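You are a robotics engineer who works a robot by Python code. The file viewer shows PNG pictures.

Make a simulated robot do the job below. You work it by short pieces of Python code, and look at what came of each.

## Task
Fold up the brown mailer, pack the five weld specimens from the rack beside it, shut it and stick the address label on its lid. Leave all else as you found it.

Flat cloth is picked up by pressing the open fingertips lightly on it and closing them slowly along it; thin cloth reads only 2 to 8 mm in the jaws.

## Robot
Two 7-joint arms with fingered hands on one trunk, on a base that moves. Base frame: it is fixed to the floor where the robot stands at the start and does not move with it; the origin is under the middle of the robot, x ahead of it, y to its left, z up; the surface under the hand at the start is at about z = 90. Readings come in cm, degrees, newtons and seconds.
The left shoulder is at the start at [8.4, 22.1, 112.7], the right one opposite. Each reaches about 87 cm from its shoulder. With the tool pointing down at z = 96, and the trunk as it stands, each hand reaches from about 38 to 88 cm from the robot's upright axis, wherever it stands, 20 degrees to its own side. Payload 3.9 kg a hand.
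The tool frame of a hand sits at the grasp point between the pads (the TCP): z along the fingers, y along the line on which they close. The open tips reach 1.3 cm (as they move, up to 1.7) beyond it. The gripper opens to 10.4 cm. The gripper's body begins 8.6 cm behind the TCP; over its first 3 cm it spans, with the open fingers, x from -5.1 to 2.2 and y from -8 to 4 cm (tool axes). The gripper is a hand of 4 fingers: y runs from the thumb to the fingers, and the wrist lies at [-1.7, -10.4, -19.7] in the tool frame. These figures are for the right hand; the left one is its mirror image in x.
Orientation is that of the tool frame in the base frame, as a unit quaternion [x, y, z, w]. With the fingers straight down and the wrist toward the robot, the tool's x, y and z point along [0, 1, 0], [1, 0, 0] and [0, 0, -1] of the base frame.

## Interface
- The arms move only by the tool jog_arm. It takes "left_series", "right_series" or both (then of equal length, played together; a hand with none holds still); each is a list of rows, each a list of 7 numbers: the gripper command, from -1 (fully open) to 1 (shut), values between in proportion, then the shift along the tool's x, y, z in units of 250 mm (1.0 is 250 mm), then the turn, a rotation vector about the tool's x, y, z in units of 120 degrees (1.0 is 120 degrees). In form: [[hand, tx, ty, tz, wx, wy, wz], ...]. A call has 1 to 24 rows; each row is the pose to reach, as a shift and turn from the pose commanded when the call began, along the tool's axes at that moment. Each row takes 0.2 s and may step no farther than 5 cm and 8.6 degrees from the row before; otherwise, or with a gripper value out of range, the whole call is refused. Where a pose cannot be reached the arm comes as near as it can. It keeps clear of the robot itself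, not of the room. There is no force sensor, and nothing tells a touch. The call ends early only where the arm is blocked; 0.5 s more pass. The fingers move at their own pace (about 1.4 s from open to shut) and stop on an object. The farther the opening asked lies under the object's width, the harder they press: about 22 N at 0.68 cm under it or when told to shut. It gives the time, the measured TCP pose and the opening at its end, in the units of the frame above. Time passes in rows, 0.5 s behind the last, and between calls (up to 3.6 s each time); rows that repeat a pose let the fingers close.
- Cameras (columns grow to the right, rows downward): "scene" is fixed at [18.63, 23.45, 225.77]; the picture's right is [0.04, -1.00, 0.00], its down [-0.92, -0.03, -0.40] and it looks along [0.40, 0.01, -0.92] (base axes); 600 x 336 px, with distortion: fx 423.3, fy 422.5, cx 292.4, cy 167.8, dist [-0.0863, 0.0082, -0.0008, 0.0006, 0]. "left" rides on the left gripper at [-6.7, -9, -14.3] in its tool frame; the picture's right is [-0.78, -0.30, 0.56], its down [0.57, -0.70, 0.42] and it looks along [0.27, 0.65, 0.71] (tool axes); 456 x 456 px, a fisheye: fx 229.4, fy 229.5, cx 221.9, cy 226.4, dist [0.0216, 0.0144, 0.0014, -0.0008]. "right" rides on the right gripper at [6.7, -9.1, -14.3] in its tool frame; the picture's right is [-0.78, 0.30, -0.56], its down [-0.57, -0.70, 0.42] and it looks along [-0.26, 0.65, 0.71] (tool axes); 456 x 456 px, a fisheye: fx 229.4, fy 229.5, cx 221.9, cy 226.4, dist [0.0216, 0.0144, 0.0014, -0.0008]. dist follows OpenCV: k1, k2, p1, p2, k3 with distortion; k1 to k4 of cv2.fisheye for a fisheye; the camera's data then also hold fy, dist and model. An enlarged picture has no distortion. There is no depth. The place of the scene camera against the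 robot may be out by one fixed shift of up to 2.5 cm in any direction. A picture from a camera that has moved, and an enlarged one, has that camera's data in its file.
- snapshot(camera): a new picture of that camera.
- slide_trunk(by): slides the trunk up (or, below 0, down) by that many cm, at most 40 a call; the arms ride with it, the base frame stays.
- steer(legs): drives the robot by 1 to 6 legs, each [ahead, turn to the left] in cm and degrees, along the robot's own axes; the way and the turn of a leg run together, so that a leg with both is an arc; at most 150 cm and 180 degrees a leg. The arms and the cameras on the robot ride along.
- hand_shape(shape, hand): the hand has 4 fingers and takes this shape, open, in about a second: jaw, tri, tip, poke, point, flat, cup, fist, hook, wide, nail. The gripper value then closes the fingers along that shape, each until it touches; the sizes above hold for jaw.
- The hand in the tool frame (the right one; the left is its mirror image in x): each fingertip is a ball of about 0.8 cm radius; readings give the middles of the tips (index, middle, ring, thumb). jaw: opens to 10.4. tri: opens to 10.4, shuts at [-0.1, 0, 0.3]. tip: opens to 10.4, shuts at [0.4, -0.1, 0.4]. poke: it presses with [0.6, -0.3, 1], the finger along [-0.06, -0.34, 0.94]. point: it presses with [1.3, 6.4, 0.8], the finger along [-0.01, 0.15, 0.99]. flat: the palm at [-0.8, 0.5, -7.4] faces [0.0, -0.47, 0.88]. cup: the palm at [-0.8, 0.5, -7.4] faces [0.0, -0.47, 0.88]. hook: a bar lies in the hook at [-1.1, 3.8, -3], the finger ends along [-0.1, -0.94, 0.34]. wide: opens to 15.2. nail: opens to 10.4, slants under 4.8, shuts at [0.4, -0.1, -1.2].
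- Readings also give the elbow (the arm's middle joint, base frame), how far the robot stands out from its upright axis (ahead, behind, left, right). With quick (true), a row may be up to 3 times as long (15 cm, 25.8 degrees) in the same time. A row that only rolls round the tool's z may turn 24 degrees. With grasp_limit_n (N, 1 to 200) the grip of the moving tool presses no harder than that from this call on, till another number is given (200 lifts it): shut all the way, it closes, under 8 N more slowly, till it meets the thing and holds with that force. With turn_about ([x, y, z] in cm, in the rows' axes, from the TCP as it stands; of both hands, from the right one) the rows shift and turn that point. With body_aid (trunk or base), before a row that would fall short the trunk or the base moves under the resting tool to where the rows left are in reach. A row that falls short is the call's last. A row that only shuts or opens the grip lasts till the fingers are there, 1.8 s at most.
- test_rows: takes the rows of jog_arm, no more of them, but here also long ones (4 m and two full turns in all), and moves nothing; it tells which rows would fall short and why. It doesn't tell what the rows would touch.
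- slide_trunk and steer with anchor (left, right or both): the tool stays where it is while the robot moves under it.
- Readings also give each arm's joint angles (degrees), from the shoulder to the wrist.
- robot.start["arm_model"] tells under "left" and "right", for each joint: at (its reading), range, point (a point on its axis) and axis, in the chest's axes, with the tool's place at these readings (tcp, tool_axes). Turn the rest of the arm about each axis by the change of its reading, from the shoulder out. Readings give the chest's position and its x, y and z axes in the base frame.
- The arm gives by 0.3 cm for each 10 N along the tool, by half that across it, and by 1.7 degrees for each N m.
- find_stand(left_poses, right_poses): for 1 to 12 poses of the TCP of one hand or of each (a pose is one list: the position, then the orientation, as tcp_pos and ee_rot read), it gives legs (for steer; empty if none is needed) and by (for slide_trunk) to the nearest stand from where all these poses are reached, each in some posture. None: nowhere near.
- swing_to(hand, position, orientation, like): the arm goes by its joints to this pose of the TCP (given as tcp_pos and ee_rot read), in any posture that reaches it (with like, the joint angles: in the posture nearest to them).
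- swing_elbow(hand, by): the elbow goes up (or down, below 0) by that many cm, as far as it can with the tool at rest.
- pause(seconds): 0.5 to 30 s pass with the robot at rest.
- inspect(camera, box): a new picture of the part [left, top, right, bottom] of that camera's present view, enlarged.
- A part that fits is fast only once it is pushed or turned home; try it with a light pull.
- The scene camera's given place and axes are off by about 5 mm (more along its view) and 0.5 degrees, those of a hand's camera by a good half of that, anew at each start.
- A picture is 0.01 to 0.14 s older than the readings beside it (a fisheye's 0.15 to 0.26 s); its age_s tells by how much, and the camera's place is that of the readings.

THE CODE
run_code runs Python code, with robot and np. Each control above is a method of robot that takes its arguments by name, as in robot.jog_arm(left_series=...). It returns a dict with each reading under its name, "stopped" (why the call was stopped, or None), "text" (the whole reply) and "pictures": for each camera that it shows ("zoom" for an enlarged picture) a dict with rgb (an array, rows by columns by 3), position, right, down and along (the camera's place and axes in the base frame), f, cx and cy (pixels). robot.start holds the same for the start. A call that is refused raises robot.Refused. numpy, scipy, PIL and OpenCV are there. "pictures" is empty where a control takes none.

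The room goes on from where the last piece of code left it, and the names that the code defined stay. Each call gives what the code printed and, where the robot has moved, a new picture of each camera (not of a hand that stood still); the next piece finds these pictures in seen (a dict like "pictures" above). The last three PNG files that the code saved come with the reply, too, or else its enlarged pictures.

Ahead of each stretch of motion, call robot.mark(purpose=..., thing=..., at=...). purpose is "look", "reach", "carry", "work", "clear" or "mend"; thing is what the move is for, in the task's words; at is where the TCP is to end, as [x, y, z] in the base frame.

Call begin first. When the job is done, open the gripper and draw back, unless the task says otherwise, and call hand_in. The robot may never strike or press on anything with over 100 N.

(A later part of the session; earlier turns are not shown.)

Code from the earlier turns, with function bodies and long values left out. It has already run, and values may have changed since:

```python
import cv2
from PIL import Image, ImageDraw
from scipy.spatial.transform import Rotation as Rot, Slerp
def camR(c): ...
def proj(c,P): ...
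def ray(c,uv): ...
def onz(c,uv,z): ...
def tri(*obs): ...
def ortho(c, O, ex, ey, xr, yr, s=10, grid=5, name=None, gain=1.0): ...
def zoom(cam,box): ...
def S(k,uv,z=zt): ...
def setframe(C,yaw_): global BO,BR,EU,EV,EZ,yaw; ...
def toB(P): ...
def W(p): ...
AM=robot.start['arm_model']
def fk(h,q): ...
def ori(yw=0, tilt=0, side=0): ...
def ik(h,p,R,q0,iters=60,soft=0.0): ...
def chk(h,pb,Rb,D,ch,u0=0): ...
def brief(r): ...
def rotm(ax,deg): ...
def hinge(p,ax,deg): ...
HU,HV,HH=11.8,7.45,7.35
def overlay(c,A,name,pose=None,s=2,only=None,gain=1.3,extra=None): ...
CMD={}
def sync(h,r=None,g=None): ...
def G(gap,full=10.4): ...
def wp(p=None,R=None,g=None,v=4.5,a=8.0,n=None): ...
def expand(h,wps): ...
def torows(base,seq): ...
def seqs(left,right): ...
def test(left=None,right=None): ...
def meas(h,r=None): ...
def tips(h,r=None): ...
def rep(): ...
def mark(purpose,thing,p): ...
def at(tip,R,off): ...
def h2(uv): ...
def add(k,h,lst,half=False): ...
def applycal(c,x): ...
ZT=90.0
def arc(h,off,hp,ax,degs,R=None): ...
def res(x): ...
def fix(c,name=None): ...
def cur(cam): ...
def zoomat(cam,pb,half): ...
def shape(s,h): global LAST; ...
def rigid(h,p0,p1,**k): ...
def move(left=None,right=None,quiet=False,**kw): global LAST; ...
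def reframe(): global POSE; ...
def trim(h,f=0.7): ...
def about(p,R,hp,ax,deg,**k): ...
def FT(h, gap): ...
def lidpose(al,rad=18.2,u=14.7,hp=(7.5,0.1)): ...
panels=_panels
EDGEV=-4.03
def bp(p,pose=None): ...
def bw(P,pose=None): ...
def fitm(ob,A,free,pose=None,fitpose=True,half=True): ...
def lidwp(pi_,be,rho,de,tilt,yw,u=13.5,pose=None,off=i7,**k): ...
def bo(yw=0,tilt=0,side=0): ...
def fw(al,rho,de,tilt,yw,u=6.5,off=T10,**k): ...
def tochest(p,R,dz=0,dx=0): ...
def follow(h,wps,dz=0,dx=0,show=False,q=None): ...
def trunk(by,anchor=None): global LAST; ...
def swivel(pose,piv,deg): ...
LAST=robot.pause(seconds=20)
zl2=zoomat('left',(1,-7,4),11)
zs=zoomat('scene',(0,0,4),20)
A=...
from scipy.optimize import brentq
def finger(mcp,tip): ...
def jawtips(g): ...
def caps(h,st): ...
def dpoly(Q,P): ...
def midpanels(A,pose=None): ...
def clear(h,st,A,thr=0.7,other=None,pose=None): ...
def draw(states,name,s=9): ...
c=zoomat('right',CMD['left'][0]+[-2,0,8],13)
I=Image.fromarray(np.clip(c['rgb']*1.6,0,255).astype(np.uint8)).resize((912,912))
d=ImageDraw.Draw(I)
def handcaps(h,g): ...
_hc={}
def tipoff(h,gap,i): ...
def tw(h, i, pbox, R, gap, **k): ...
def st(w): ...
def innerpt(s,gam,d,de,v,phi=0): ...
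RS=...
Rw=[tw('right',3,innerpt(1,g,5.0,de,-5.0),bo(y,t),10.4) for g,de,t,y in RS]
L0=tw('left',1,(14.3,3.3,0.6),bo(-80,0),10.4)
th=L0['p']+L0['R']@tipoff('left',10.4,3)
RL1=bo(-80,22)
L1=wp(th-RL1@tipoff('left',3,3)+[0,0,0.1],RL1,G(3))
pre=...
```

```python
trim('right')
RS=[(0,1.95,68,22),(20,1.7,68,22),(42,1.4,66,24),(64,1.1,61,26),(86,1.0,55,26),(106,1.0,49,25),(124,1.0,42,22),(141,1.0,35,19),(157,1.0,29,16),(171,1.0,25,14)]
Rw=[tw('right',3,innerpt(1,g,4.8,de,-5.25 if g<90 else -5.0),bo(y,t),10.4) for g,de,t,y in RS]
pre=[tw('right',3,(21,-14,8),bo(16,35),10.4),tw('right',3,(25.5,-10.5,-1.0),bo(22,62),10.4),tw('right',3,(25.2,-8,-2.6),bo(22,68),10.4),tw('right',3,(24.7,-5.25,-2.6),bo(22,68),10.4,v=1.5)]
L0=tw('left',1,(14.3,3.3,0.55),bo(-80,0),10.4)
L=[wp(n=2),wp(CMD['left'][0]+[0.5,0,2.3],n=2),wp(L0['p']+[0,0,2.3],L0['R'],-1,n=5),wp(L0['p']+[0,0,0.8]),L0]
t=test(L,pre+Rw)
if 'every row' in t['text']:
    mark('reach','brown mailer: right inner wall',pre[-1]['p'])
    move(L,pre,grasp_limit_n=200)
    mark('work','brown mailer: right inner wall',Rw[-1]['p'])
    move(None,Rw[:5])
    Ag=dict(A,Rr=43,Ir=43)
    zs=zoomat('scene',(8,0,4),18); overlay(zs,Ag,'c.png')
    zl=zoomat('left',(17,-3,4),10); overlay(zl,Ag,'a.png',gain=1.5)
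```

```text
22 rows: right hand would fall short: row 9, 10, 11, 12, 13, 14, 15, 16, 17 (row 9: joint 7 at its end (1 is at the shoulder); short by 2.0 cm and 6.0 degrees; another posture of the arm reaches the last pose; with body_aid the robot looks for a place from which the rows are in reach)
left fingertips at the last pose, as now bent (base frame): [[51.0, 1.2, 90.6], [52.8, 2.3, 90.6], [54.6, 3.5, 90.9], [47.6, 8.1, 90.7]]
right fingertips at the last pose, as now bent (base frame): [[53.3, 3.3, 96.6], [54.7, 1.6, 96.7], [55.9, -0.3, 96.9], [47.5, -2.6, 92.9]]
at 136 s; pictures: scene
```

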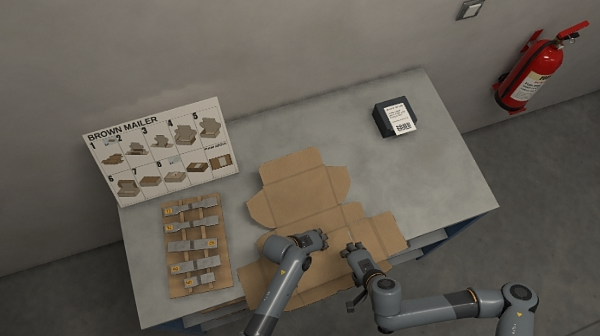

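```python
def mk(y0,sd):
    RS=[(0,1.95,68,y0,sd),(20,1.7,68,y0,sd),(42,1.4,66,y0+2,sd),(64,1.1,61,y0+5,sd),(86,1.0,55,y0+8,sd*0.8),(106,1.0,49,y0+9,sd*0.6),(124,1.0,42,(y0+9+14)/2,sd*0.4),(141,1.0,35,14,sd*0.2),(157,1.0,29,14,0),(171,1.0,25,14,0)]
    Rw=[tw('right',3,innerpt(1,g,4.8,de,-5.25 if g<90 else -5.0),bo(y,t,s),10.4) for g,de,t,y,s in RS]
    pre=[tw('right',3,(21,-14,8),bo(y0/2,35,sd/2),10.4),tw('right',3,(25.2,-10.5,-1.0),bo(y0,62,sd),10.4),tw('right',3,(25,-8,-2.6),bo(y0,68,sd),10.4),tw('right',3,(24.7,-5.25,-2.6),bo(y0,68,sd),10.4,v=1.5)]
    return RS,pre,Rw
for y0,sd in [(0,0),(8,0),(8,15),(8,-15),(0,15),(0,-15)]:
    RS,pre,Rw=mk(y0,sd); print(y0,sd,[float(x) for x in follow('right',pre+Rw)], Rw[0]['R'][:,1])
```

```text
0 0 [7.0, 5.0, 7.0, 12.0, 19.0, 28.0, 26.0, 18.0, 13.0, 13.0, 13.0, 14.0, 16.0, 17.0, 20.0, 25.0, 34.0, 32.0, 31.0, 30.0, 31.0] [-0.01  0.37  0.93]
8 0 [7.0, 5.0, 6.0, 8.0, 13.0, 21.0, 27.0, 15.0, 7.0, 4.0, 4.0, 4.0, 5.0, 6.0, 7.0, 8.0, 10.0, 17.0, 33.0, 31.0, 30.0, 31.0] [-0.07  0.37  0.93]
8 15 [7.0, 5.0, 6.0, 10.0, 16.0, 25.0, 10.0, -0.7, -3.5, -4.0, -4.0, -4.1, -3.8, -3.4, -3.3, -3.5, -2.1, 3.0, 20.0, 32.0, 31.0, 31.0] [0.17 0.41 0.9 ]
8 -15 [8.0, 5.0, 5.0, 7.0, 11.0, 19.0, 28.0, 32.0, 24.0, 19.0, 19.0, 19.0, 19.0, 21.0, 22.0, 25.0, 26.0, 32.0, 32.0, 30.0, 30.0, 31.0] [-0.3   0.33  0.9 ]
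0 15 [7.0, 5.0, 6.0, 9.0, 14.0, 22.0, 21.0, 9.0, 0.0, -0.8, -0.6, -0.5, 0.0, 1.0, 2.0, 3.0, 9.0, 21.0, 28.0, 34.0, 33.0, 32.0, 30.0, 31.0] [0.23 0.38 0.9 ]
0 -15 [8.0, 6.0, 5.0, 7.0, 10.0, 18.0, 26.0, 35.0, 35.0, 29.0, 29.0, 28.0, 29.0, 31.0, 32.0, 37.0, 35.0, 32.0, 31.0, 30.0, 30.0, 31.0] [-0.25  0.37  0.9 ]
at 136 s; pictures: none, as the robot has not moved
```

```python
RS,pre,Rw=mk(2,-5)
for (g,*_),w in zip(RS,Rw): print(g,clear('right',st(w),dict(A,Rr=g/2,Ir=g/2),other=st(L0 if g<100 else L1)))
t=test(L,pre+Rw)
if 'every row' in t['text']:
    mark('reach','brown mailer: right inner wall',pre[-1]['p'])
    move(L,pre,grasp_limit_n=200)
    mark('work','brown mailer: right inner wall',Rw[-1]['p'])
    move(None,Rw[:5])
    Ag=dict(A,Rr=43,Ir=43)
    zs=zoomat('scene',(8,0,4),18); overlay(zs,Ag,'c.png')
    zl=zoomat('left',(17,-3,4),10); overlay(zl,Ag,'a.png',gain=1.5)
```

```text
0 thM/Ir:-0.1 thT/Ir:0.2 thT/table:0.4
20 thM/Ir:-0.3 thT/Ir:-0.1 thT/table:0.4
42 thM/Ir:-0.4 thT/Ir:-0.2
64 thM/Ir:-0.5 thT/Ir:-0.3
86 thM/Ir:-0.1 thT/Ir:0.0
106 thT/Ir:0.0 thM/Ir:0.3
124 thT/Ir:0.0
141 thT/Ir:0.0
157 thT/Ir:0.0
171 thT/Ir:0.0
22 rows: every row is in reach
left fingertips at the last pose, as now bent (base frame): [[51.0, 1.2, 90.6], [52.8, 2.3, 90.6], [54.6, 3.5, 90.9], [47.6, 8.1, 90.7]]
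right fingertips at the last pose, as now bent (base frame): [[53.3, 3.3, 96.6], [54.7, 1.6, 96.7], [55.9, -0.3, 96.9], [47.5, -2.6, 92.9]]
t 139.0
 left p[7.38 0.69 1.42] err[-0.07  0.14  0.45] rot[ 0.42 -0.49  0.18] gap 9.36 q[48, 13, -52, 76, 60, -59, -24]
    tool tips [[-1.15, 5.85, 0.28], [1.07, 6.0, 0.34], [3.44, 6.01, -0.05], [0.0, -6.0, 0.07]]
    box tips [[13.34, 0.82, 1.19], [13.02, 3.02, 1.15], [12.52, 5.33, 1.55], [1.52, -0.59, 1.29]]
 right p[23.24 -2.93  3.05] err[-0.01  0.29  0.09] rot[ 0.15 -0.09 -0.23] gap 9.59 q[6, 61, -56, 86, -101, -63, 156]
    tool tips [[1.22, 5.36, 0.44], [-1.07, 5.9, 0.43], [-3.55, 5.91, -0.04], [-0.04, -6.16, 0.13]]
    box tips [[21.44, -0.64, 7.73], [23.65, -0.3, 8.44], [26.13, -0.57, 8.84], [23.94, -5.06, -2.69]]
t 140.6
 left p[7.39 0.75 1.46] err[-0.06  0.2   0.49] rot[ 0.53 -0.62  0.18] gap 10.15 q[48, 13, -52, 76, 60, -59, -24]
    tool tips [[-1.15, 5.85, 0.28], [1.05, 5.91, 0.38], [3.44, 6.01, -0.05], [-0.07, -6.15, 0.11]]
    box tips [[13.36, 0.88, 1.25], [12.95, 3.04, 1.16], [12.53, 5.39, 1.61], [1.4, -0.63, 1.27]]
 right p[19.18 -1.99 10.46] err[0.02 0.27 0.16] rot[-0.09 -0.28 -0.03] gap 9.59 q[8, 76, -52, 108, -83, -44, 145]
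    tool tips [[1.22, 5.36, 0.44], [-1.07, 5.9, 0.43], [-3.55, 5.91, -0.04], [-0.06, -5.71, 0.3]]
    box tips [[16.96, 1.06, 14.49], [19.1, 1.83, 15.1], [21.58, 1.97, 15.57], [20.22, -4.88, 5.64]]
at 141 s; pictures: scene, right, left, c.png, a.png
```

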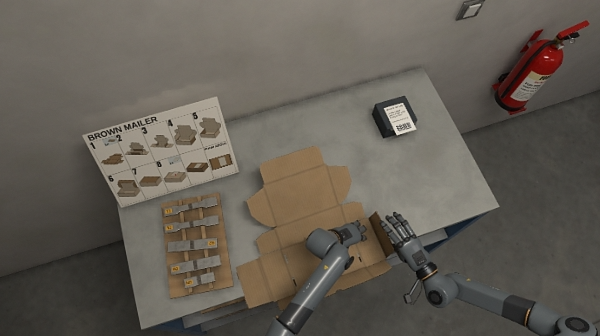

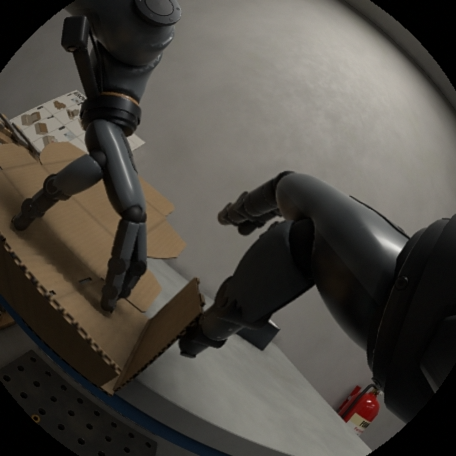

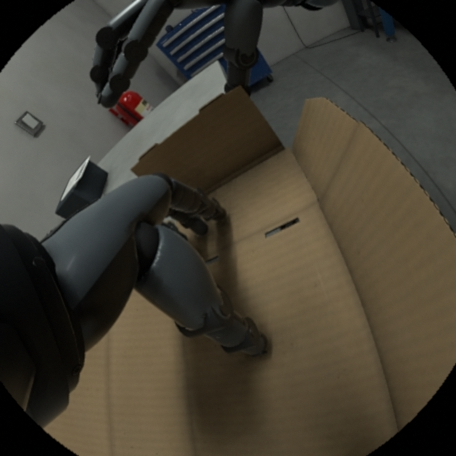

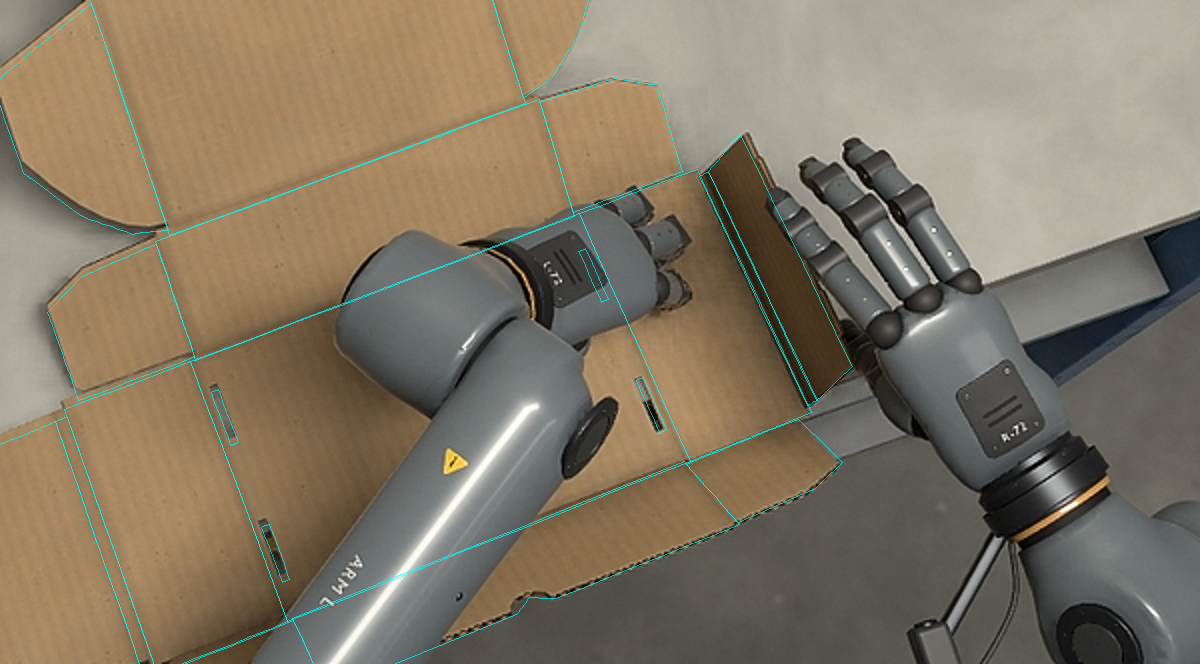

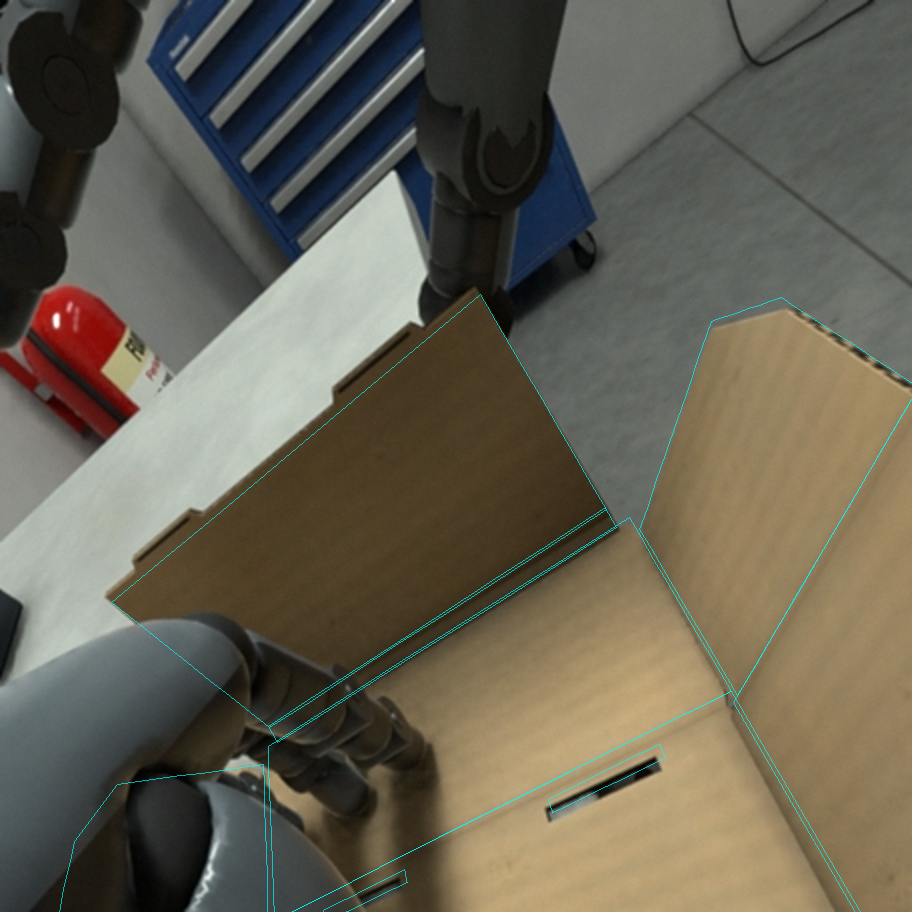

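```python
th=tips('left')[3].copy(); th=CMD['left'][0]+CMD['left'][1]@tipoff('left',10.4,3); th[2]=0.72
def onthumb(h,th,R,gap,**k): return wp(th-R@tipoff(h,gap,3),R,G(gap),**k)
L=[onthumb('left',th,bo(-80,t),g) for t,g in [(5,10.4),(9,9.2),(12,8),(15,6.8),(18,5.6),(20,4.4),(22,3.2)]]
Rr=[wp(n=4)]+Rw[5:]
move(L,Rr)
Ag=dict(A,Rr=85,Ir=85)
zl=zoomat('left',(14,-3,2),8); overlay(zl,Ag,'a.png',gain=1.5)
zs=zoomat('scene',(8,0,4),18); overlay(zs,Ag,'c.png')
```

```text
t 145.7
 left p[ 3.71 -0.23  2.14] err[0.04 0.04 0.26] rot[ 0.15 -0.04  0.14] gap 3.04 q[33, 22, -42, 88, 74, -47, -43]
    tool tips [[-0.84, 2.32, 0.32], [1.06, 2.38, 0.29], [3.2, 2.49, -0.03], [-0.12, -1.73, 0.07]]
    box tips [[6.1, -0.57, 2.71], [5.74, 1.29, 2.77], [5.27, 3.38, 3.11], [2.19, -0.68, 1.42]]
 right p[12.33 -0.13  5.21] err[0.05 0.15 0.03] rot[-0.46 -0.32 -0.19] gap 9.25 q[29, 70, -69, 113, -23, -34, 98]
    tool tips [[1.19, 5.52, 0.41], [-1.07, 5.9, 0.43], [-3.55, 5.91, -0.04], [0.1, -5.43, 0.19]]
    box tips [[9.75, 4.54, 7.12], [11.82, 5.5, 7.27], [14.26, 6.0, 7.71], [13.58, -4.83, 2.79]]
at 148 s; pictures: scene, right, left, a.png, c.png
```

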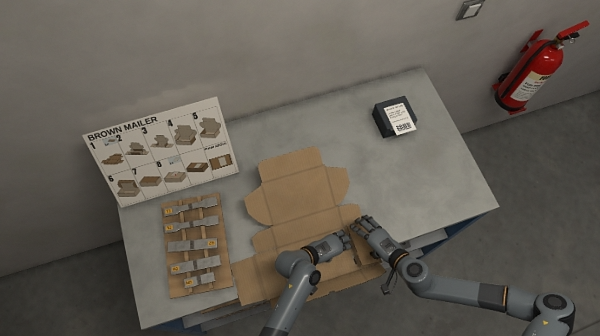

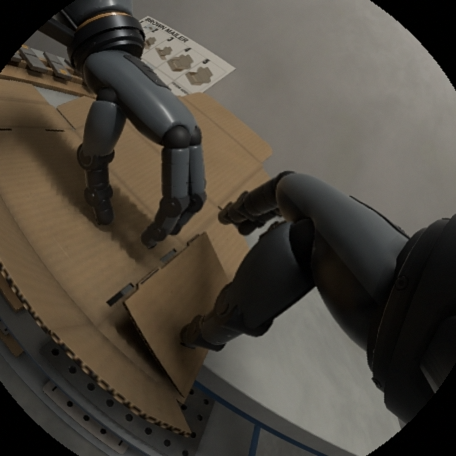

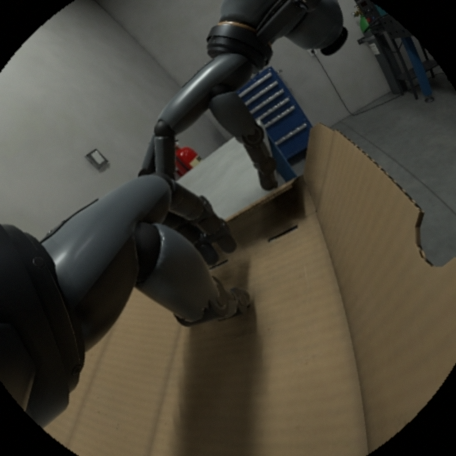

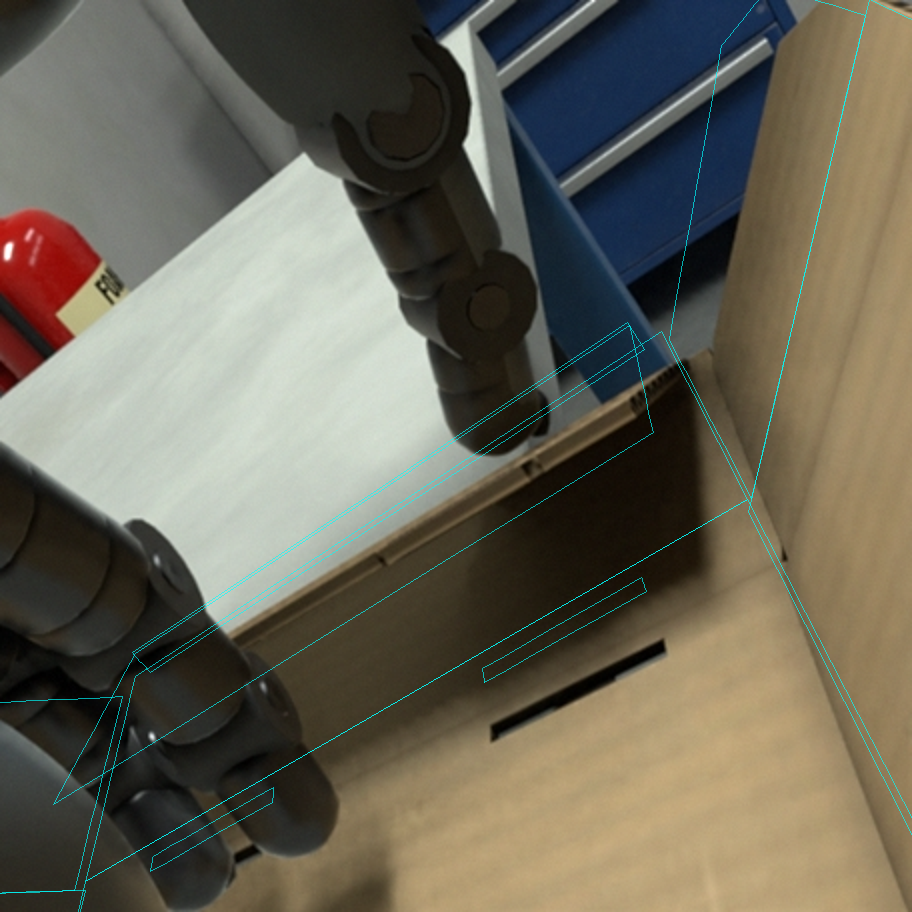

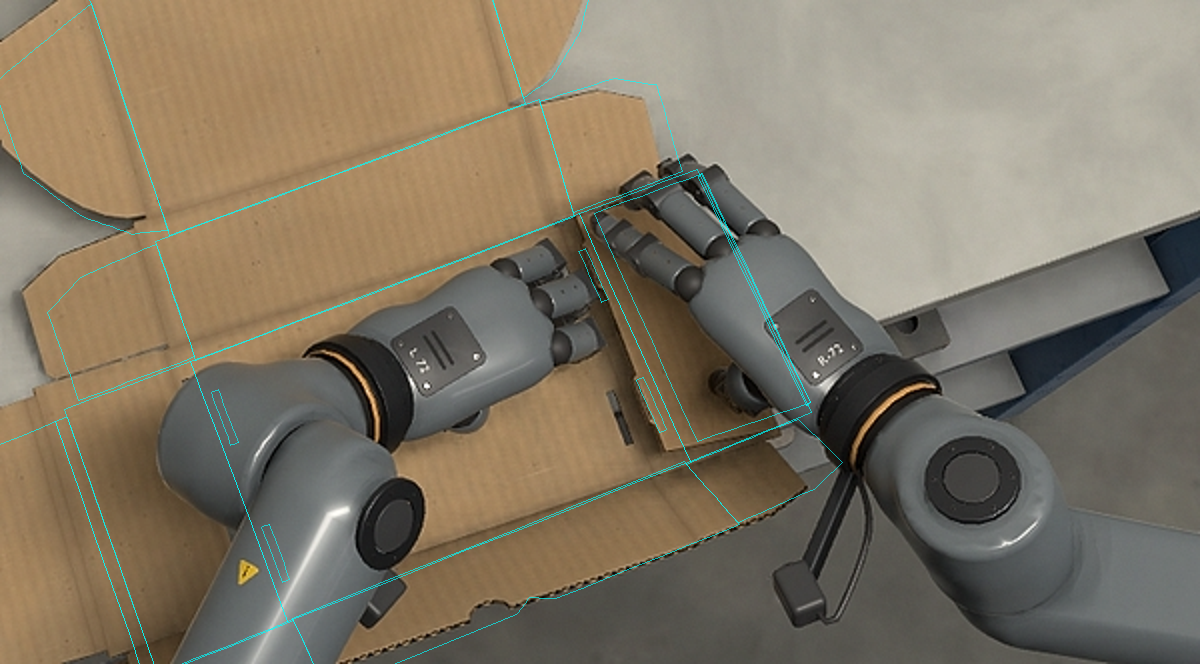

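```python
POSE,A=fitm([(zs,'slotr-1',None,(621,417)),(zs,'EBr',2,(642,99)),(zs,'EBl',2,(22,291)),(zs,'EFr',2,(807,487)),(zs,'F',3,(510,610)),(zs,'F',5,(472,621)),(zs,'Ol',2,(34,388)),(zl,'slotr-1',None,(578,690)),(zl,'Or',1,(709,348))],A,['B','F'])
print(bp(panels(A)['Il']))
Rr=[tw('right',3,innerpt(1,g,5.2,1.0,-4.8),bo(y,t),10.4) for g,t,y in [(150,28,14),(125,36,14),(100,44,14),(78,50,14)]]
mark('clear','brown mailer: right inner wall',Rr[-1]['p'])
move(None,Rr)
Ag=dict(A,Rr=45,Ir=45)
zl=zoomat('left',(16,-3,4),9); overlay(zl,Ag,'a.png',gain=1.5)
zs=zoomat('scene',(-2,0,3),22); overlay(zs,Ag,'c.png')
```

```text
pose [-2.87 -0.48 -1.12] {'B': 30.4, 'F': 50.9} res [0.08 0.11 0.04 0.08 0.1  0.09 0.09 0.09 0.14]
[[-23.07  -7.15   0.2 ]
 [-30.27  -6.8    0.2 ]
 [-30.     6.91   0.2 ]
 [-22.79   6.97   0.2 ]]
t 149.6
 left p[ 3.86 -0.27  2.69] err[ 0.2  -0.    0.81] rot[ 0.23 -0.16  0.26] gap 3.4 q[33, 22, -42, 89, 74, -48, -42]
    tool tips [[-0.84, 2.32, 0.32], [1.1, 2.42, 0.34], [3.2, 2.49, -0.03], [-0.01, -2.59, 0.31]]
    box tips [[6.26, -0.61, 3.27], [5.94, 1.31, 3.29], [5.42, 3.34, 3.67], [1.64, -0.77, 1.42]]
 right p[18.11 -2.06 10.31] err[-0.07  0.    0.19] rot[-0.12 -0.03 -0.21] gap 9.93 q[9, 76, -52, 110, -77, -39, 143]
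    tool tips [[1.21, 5.64, 0.38], [-1.07, 5.9, 0.43], [-3.55, 5.91, -0.04], [0.0, -5.93, 0.12]]
    box tips [[16.07, 1.5, 14.38], [18.25, 2.2, 14.54], [20.74, 2.4, 14.85], [18.93, -5.7, 5.7]]
at 150 s; pictures: scene, right, a.png, c.png
```

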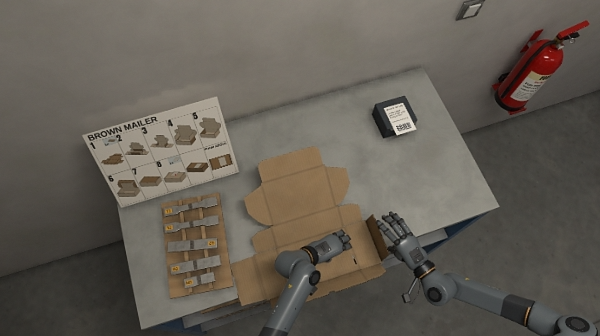

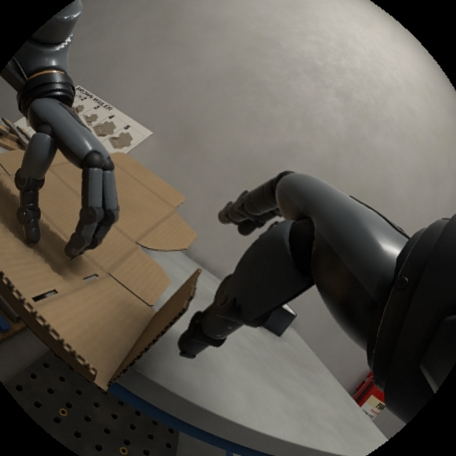

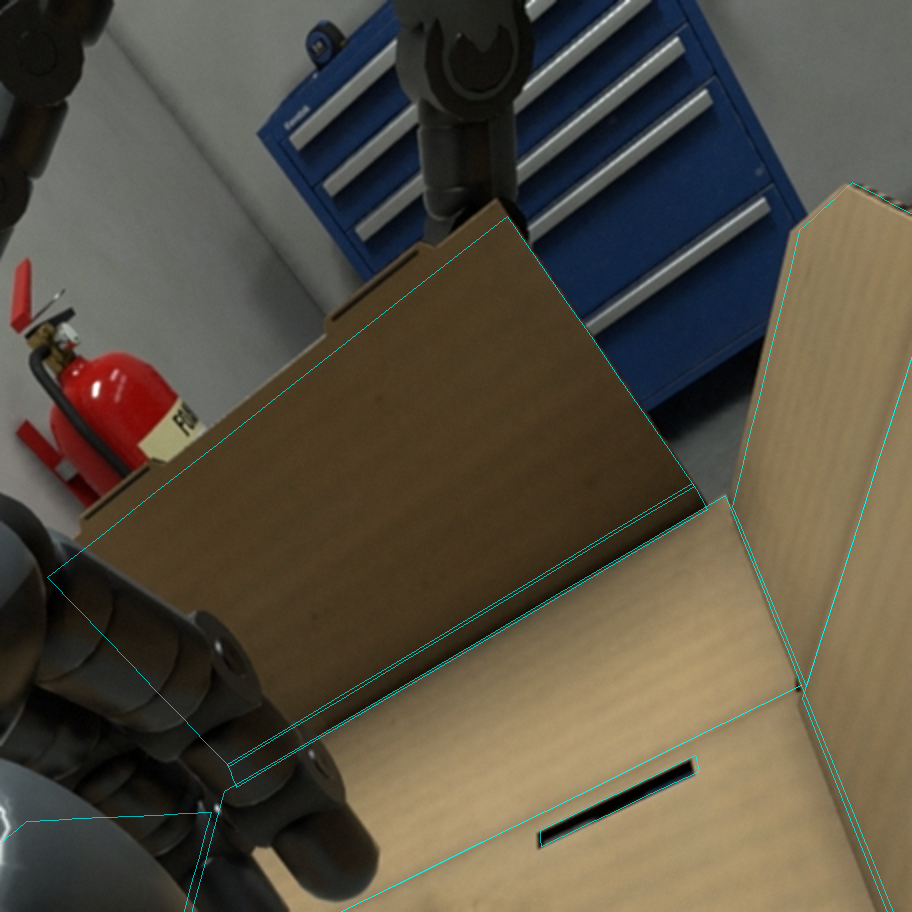

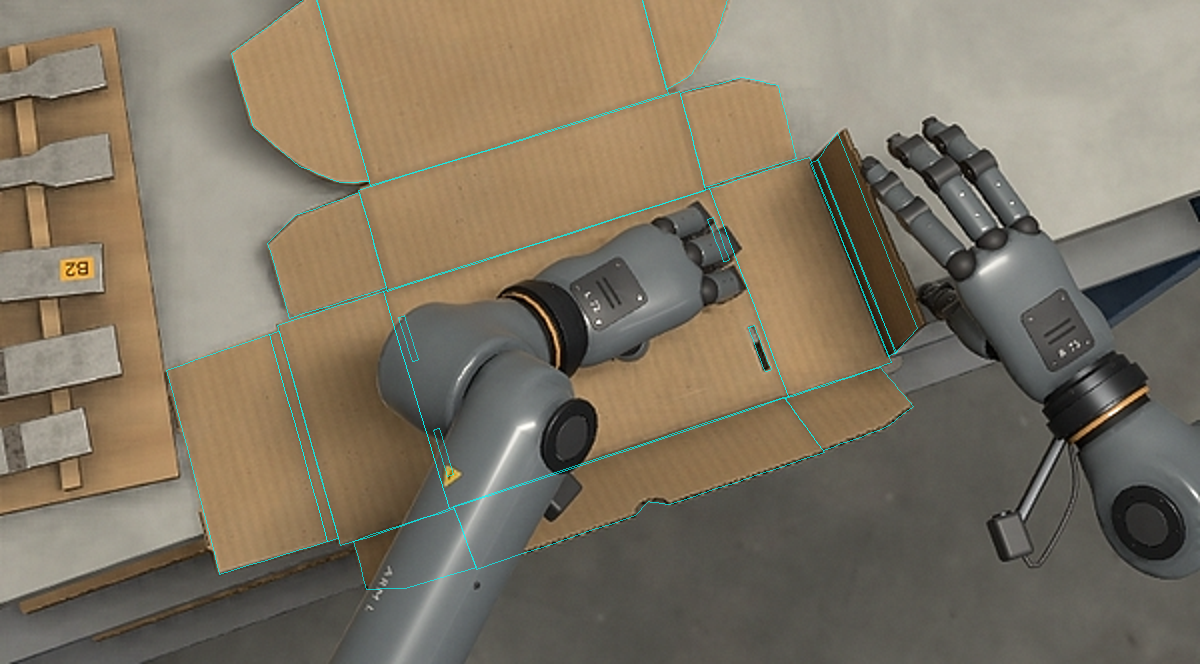

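```python
import inspect as _i
print(POSE,A)
rep()
```

```text
[np.float64(-2.867694851378508), np.float64(-0.48104332049679965), np.float64(-1.1188010912028843)] {'B': 30.4, 'L': -2.7, 'F': 50.9}
t 149.6
 left p[ 3.86 -0.27  2.69] err[ 0.2  -0.    0.81] rot[ 0.23 -0.16  0.26] gap 3.4 q[33, 22, -42, 89, 74, -48, -42]
    tool tips [[-0.84, 2.32, 0.32], [1.1, 2.42, 0.34], [3.2, 2.49, -0.03], [-0.01, -2.59, 0.31]]
    box tips [[6.26, -0.61, 3.27], [5.94, 1.31, 3.29], [5.42, 3.34, 3.67], [1.64, -0.77, 1.42]]
 right p[18.11 -2.06 10.31] err[-0.07  0.    0.19] rot[-0.12 -0.03 -0.21] gap 9.93 q[9, 76, -52, 110, -77, -39, 143]
    tool tips [[1.21, 5.64, 0.38], [-1.07, 5.9, 0.43], [-3.55, 5.91, -0.04], [0.0, -5.93, 0.12]]
    box tips [[16.07, 1.5, 14.38], [18.25, 2.2, 14.54], [20.74, 2.4, 14.85], [18.93, -5.7, 5.7]]
at 150 s; pictures: none, as the robot has not moved
```

```python
A.update({'Rr':45,'Ir':45})
for cam in ['scene','left','right']:
    c=cur(cam)
    overlay(c,A,f'ov_{cam}.png',pose=POSE)
```

```text
at 150 s; pictures: ov_scene.png, ov_left.png, ov_right.png
```

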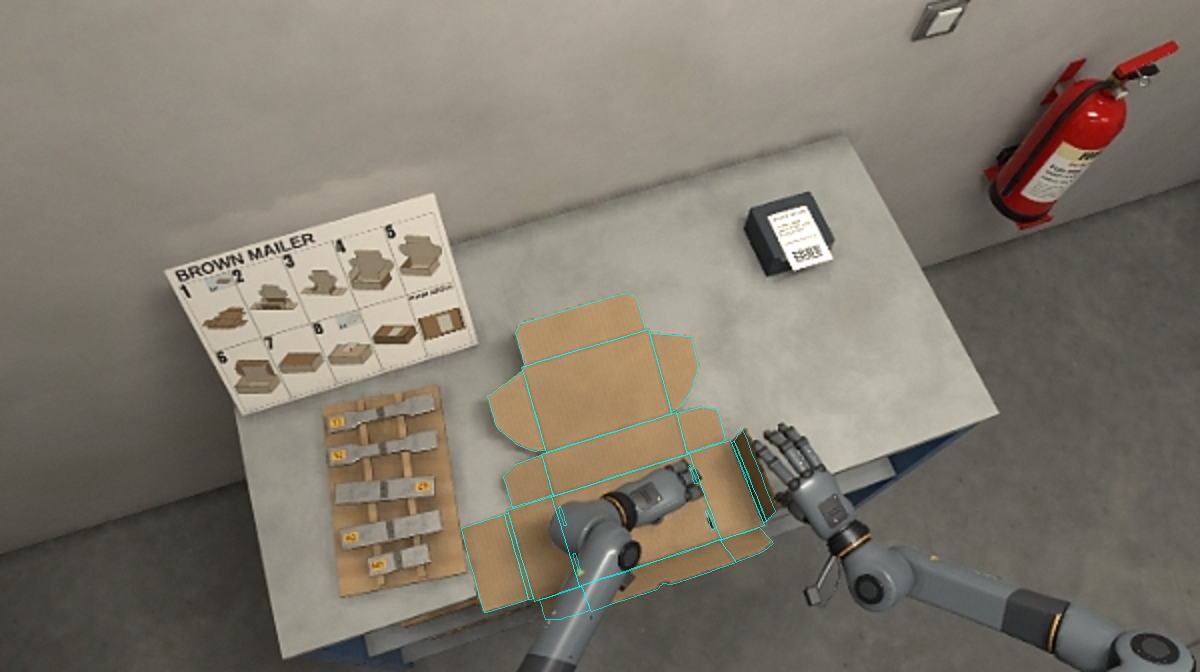

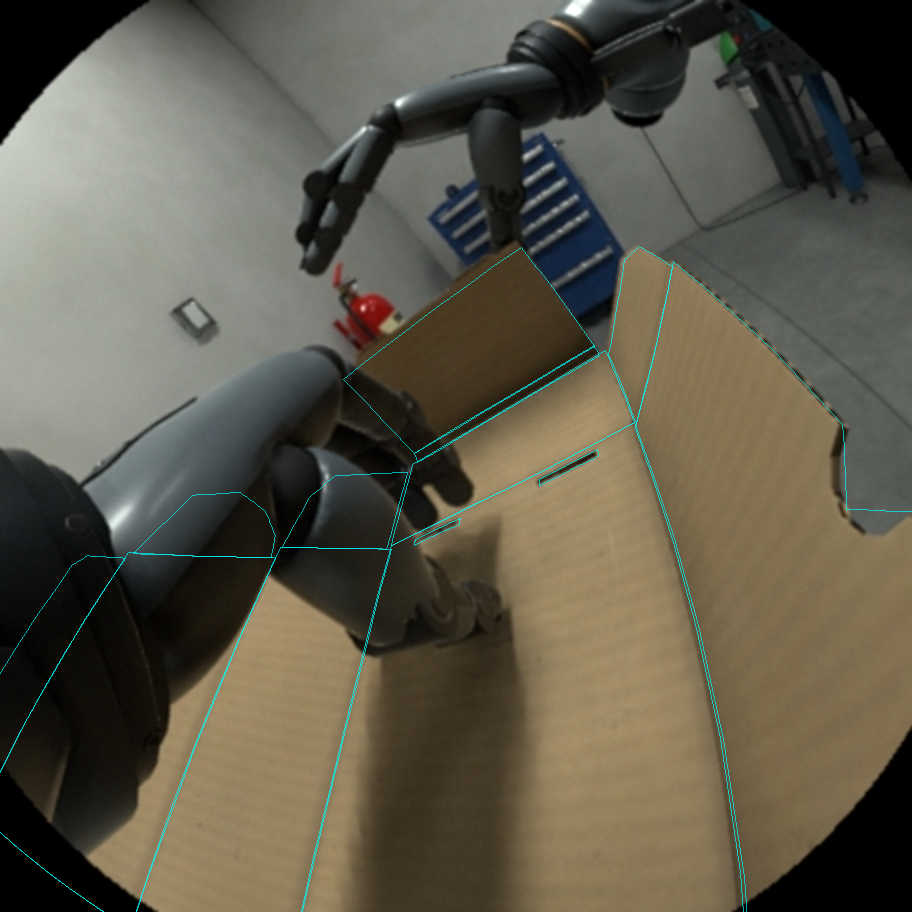

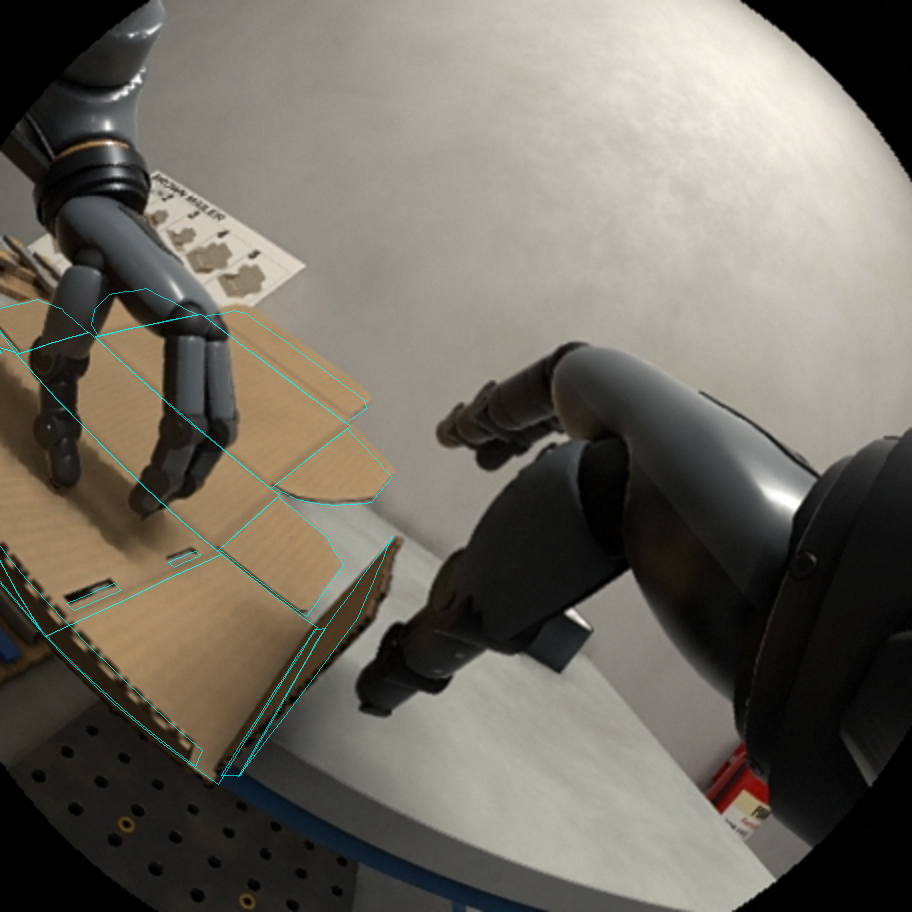

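```python
r=robot.inspect(camera='scene',box=[75,90,245,212])
from PIL import Image
im=r['pictures']['zoom']['rgb']; print(im.shape)
Image.fromarray(im).resize((im.shape[1]*2,im.shape[0]*2),Image.LANCZOS).save('sheet.png')
print(LAST['text'])
```

```text
(332, 600, 3)
clock: 149.6
left_tcp_pos: [47.73, 7.82, 92.69]
left_ee_rot: [0.94, 0.282, 0.057, 0.184]
left_finger_gap: 3.4
left_shape: jaw
left_fingertips: [[-0.84, 2.32, 0.32], [1.1, 2.42, 0.34], [3.2, 2.49, -0.03], [-0.01, -2.59, 0.31]]
left_joint angles: [33.0, 22.4, -41.8, 88.9, 73.8, -47.6, -41.8]
left_elbow: [6.1, 32.68, 108.21]
right_tcp_pos: [51.17, -6.12, 100.31]
right_ee_rot: [0.428, 0.8, 0.372, 0.199]
right_finger_gap: 9.93
right_shape: jaw
right_fingertips: [[1.21, 5.64, 0.38], [-1.07, 5.9, 0.43], [-3.55, 5.91, -0.04], [0.0, -5.93, 0.12]]
right_joint angles: [8.9, 76.1, -51.8, 109.7, -76.6, -38.8, 143.2]
right_elbow: [21.08, -46.86, 121.06]
right joints allow a turn about the tool's z of: [180.0, -50.0]
trunk travel left (down, up): [-75.3, 18.7]
robot x, y, heading: [-7.76, -3.98, 20.8]
stands out: [61.4, 24.4, 37.4, 56.7]
chest position: [-7.87, -4.45, 129.84]
chest axes: [[0.9351, 0.3543, 0.0012], [-0.3543, 0.9351, 0.0003], [-0.001, -0.0007, 1.0]]
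at 150 s; pictures: sheet.png
```

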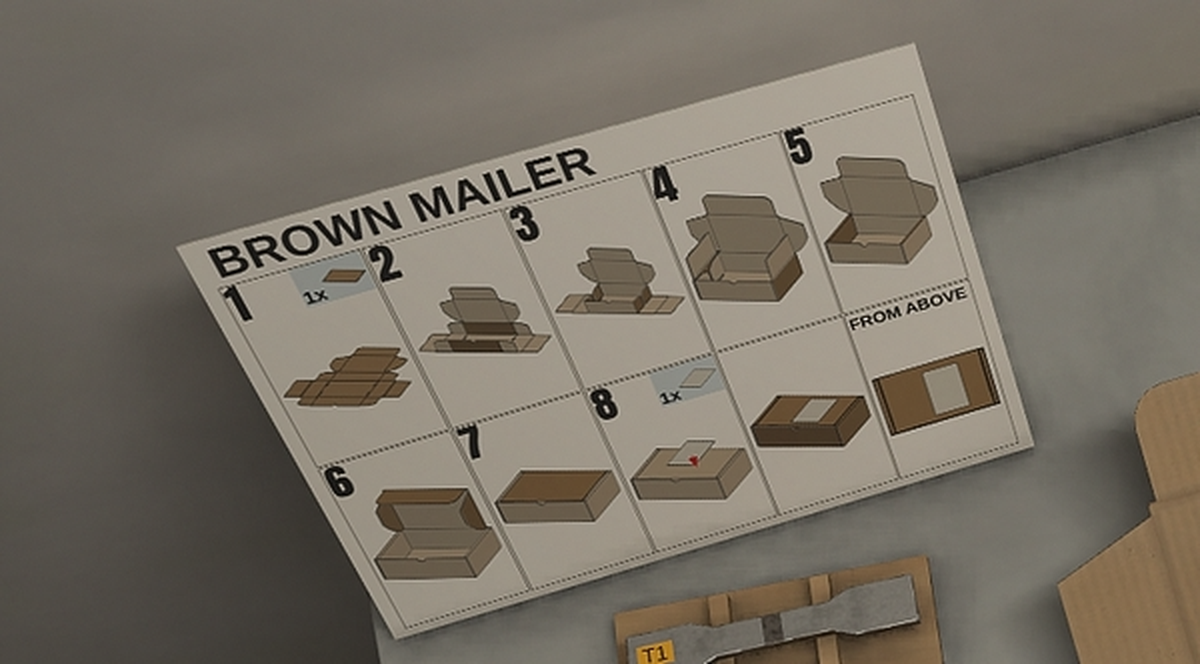

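```python
def bestik(h,p,R,dz=0,dx=0,n=12,seed=0):
    rng=np.random.default_rng(seed); pc,Rc=tochest(p,R,dz,dx); rg=np.array(AM[h]['range']); out=[]
    for k in range(n):
        q0=np.array(LAST[h+'_joint angles'],float) if k==0 else rg[:,0]+(rg[:,1]-rg[:,0])*(0.2+0.6*rng.random(7))
        q,err,m=ik(h,pc,Rc,q0,60,0.15)
        if err<0.3: out.append((round(m),np.round(q).astype(int).tolist()))
    return out[:1],sorted(out,reverse=True)[:1]
for side in (-35,-55,-70):
    for rx in (0,-30,-55):
        R=rotm([1,0,0],rx)@ori(0,0,side)
        p=bp((-9,0,5)) if rx==0 else bp((-9,6,8))
        print('left',side,rx,bestik('left',p,R,n=5))
for yw,tl in [(90,0),(90,30),(90,-15),(70,20),(0,0)]:
    print('right',yw,tl,bestik('right',bp((9,0,5)),ori(yw,tl),n=5))
for sd in (35,55): print('right side',sd,bestik('right',bp((12,0,5)),ori(0,0,sd),n=5))
```

```text
left -35 0 ([(33, [7, 22, -23, 111, 28, -58, 44])], [(33, [48, 65, -82, 111, 13, -24, 114])])
left -35 -30 ([(38, [40, 32, -32, 85, 63, -77, 56])], [(48, [83, 53, -99, 86, 113, -36, 58])])
left -35 -55 ([(27, [59, 27, -44, 53, 87, -88, 53])], [(40, [74, 35, -78, 52, 119, -75, 49])])
left -55 0 ([(36, [4, 26, -20, 108, 53, -43, 37])], [(42, [29, 60, -65, 102, 4, -3, 120])])
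left -55 -30 ([(49, [30, 31, -24, 88, 69, -66, 58])], [(49, [30, 31, -24, 88, 69, -66, 58])])
left -55 -55 ([(35, [44, 32, -31, 69, 85, -80, 66])], [(43, [64, 46, -71, 68, 121, -60, 60])])
left -70 0 ([(42, [4, 30, -19, 102, 81, -34, 24])], [(51, [19, 52, -55, 93, 2, 12, 121])])
left -70 -30 ([(54, [23, 31, -21, 90, 76, -56, 59])], [(54, [23, 31, -21, 90, 76, -56, 59])])
left -70 -55 ([(43, [34, 32, -24, 79, 84, -72, 74])], [(43, [34, 32, -24, 79, 84, -72, 74])])
right 90 0 ([(39, [79, 56, -108, 78, -29, 43, 89])], [(54, [51, 50, -61, 72, -70, 61, 106])])
right 90 30 ([(49, [62, 57, -98, 72, 2, 55, 55])], [(49, [62, 57, -98, 72, 2, 55, 55])])
right 90 -15 ([(50, [61, 48, -69, 73, -81, 65, 119])], [(50, [61, 48, -69, 73, -81, 65, 119])])
right 70 20 ([(41, [69, 67, -106, 96, 13, 22, 56])], [(61, [32, 55, -50, 83, -57, 41, 102])])
right 0 0 ([(29, [46, 54, -71, 115, 23, -69, 80])], [(29, [46, 54, -71, 115, 23, -69, 80])])
right side 35 ([(33, [45, 73, -80, 111, 18, -17, 108])], [(34, [51, 74, -88, 110, 8, -14, 119])])
right side 55 ([(45, [26, 67, -63, 99, -1, 7, 126])], [(45, [26, 67, -63, 99, -1, 7, 126])])
at 150 s; pictures: none, as the robot has not moved
```

```python
p0,R0_,g0=CMD['left']
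Rt=bo(0,0,-50)
Lw=[wp(p0+[0,0,4.5],R0_,g0,v=2.5),wp(bp((-4,0,12)),Rot.from_matrix(R0_).as_matrix()@Rot.from_rotvec(0.3*Rot.from_matrix(R0_.T@Rt).as_rotvec()).as_matrix(),G(7)),wp(bp((-20,1,15)),Rt,-1)]
print(follow('left',Lw))
for s_ in expand('left',Lw): print(clear('left',s_,A,other=CMD['right']),end=' | ')
test(left=Lw)
```

```text
[46, 47, 46, 42, 39, 36, 35, 34, 33, 32, 31, 30, 30, 29]
 |  |  |  |  |  |  |  |  |  |  |  |  |  | 14 rows: every row is in reach
left fingertips at the last pose, as now bent (base frame): [[41.6, 33.3, 105.6], [41.2, 34.5, 104.1], [40.7, 36.1, 102.8], [36.7, 32.2, 105.0]]
at 150 s; pictures: scene
```

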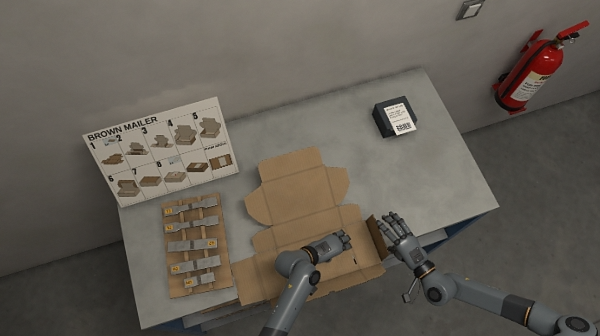

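```python
mark('reach','brown mailer (both long walls, at the left end)',Lw[-1]['p'])
move(left=Lw,quiet=True)
shape('wide','left'); rep()
zs=zoomat('scene',CMD['left'][0]+[-4,0,3],17)
Image.fromarray(zs['rgb']).resize((1200,zs['rgb'].shape[0]*2),Image.BICUBIC).save('zs.png')
overlay(cur('left'),A,'l.png'); overlay(cur('right'),A,'r.png')
```

```text
wide left [[-1.47, 8.11, -1.31], [1.11, 8.31, -1.28], [3.71, 8.09, -1.35], [0.06, -8.36, -1.3]] 14.98 None
t 153.7
 left p[-23.03   0.8   15.17] err[-0.03 -0.12  0.05] rot[ 0.3  -0.17  0.18] gap 14.98 q[6, 42, -6, 116, 69, -55, 38]
    tool tips [[-1.47, 8.11, -1.31], [1.11, 8.31, -1.28], [3.71, 8.09, -1.35], [0.06, -8.36, -1.3]]
    box tips [[-22.97, 8.9, 17.18], [-24.59, 9.14, 15.18], [-26.31, 8.96, 13.23], [-24.21, -7.54, 15.91]]
 right p[18.18 -1.74 10.2 ] err[0.01 0.33 0.08] rot[-0.16 -0.06 -0.28] gap 9.93 q[9, 76, -52, 110, -76, -39, 143]
    tool tips [[1.32, 5.71, 0.27], [-1.07, 5.9, 0.43], [-3.55, 5.91, -0.04], [0.0, -5.93, 0.12]]
    box tips [[16.04, 1.77, 14.39], [18.32, 2.53, 14.43], [20.82, 2.73, 14.74], [19.0, -5.38, 5.59]]
at 154 s; pictures: scene, left, zs.png, l.png, r.png
```

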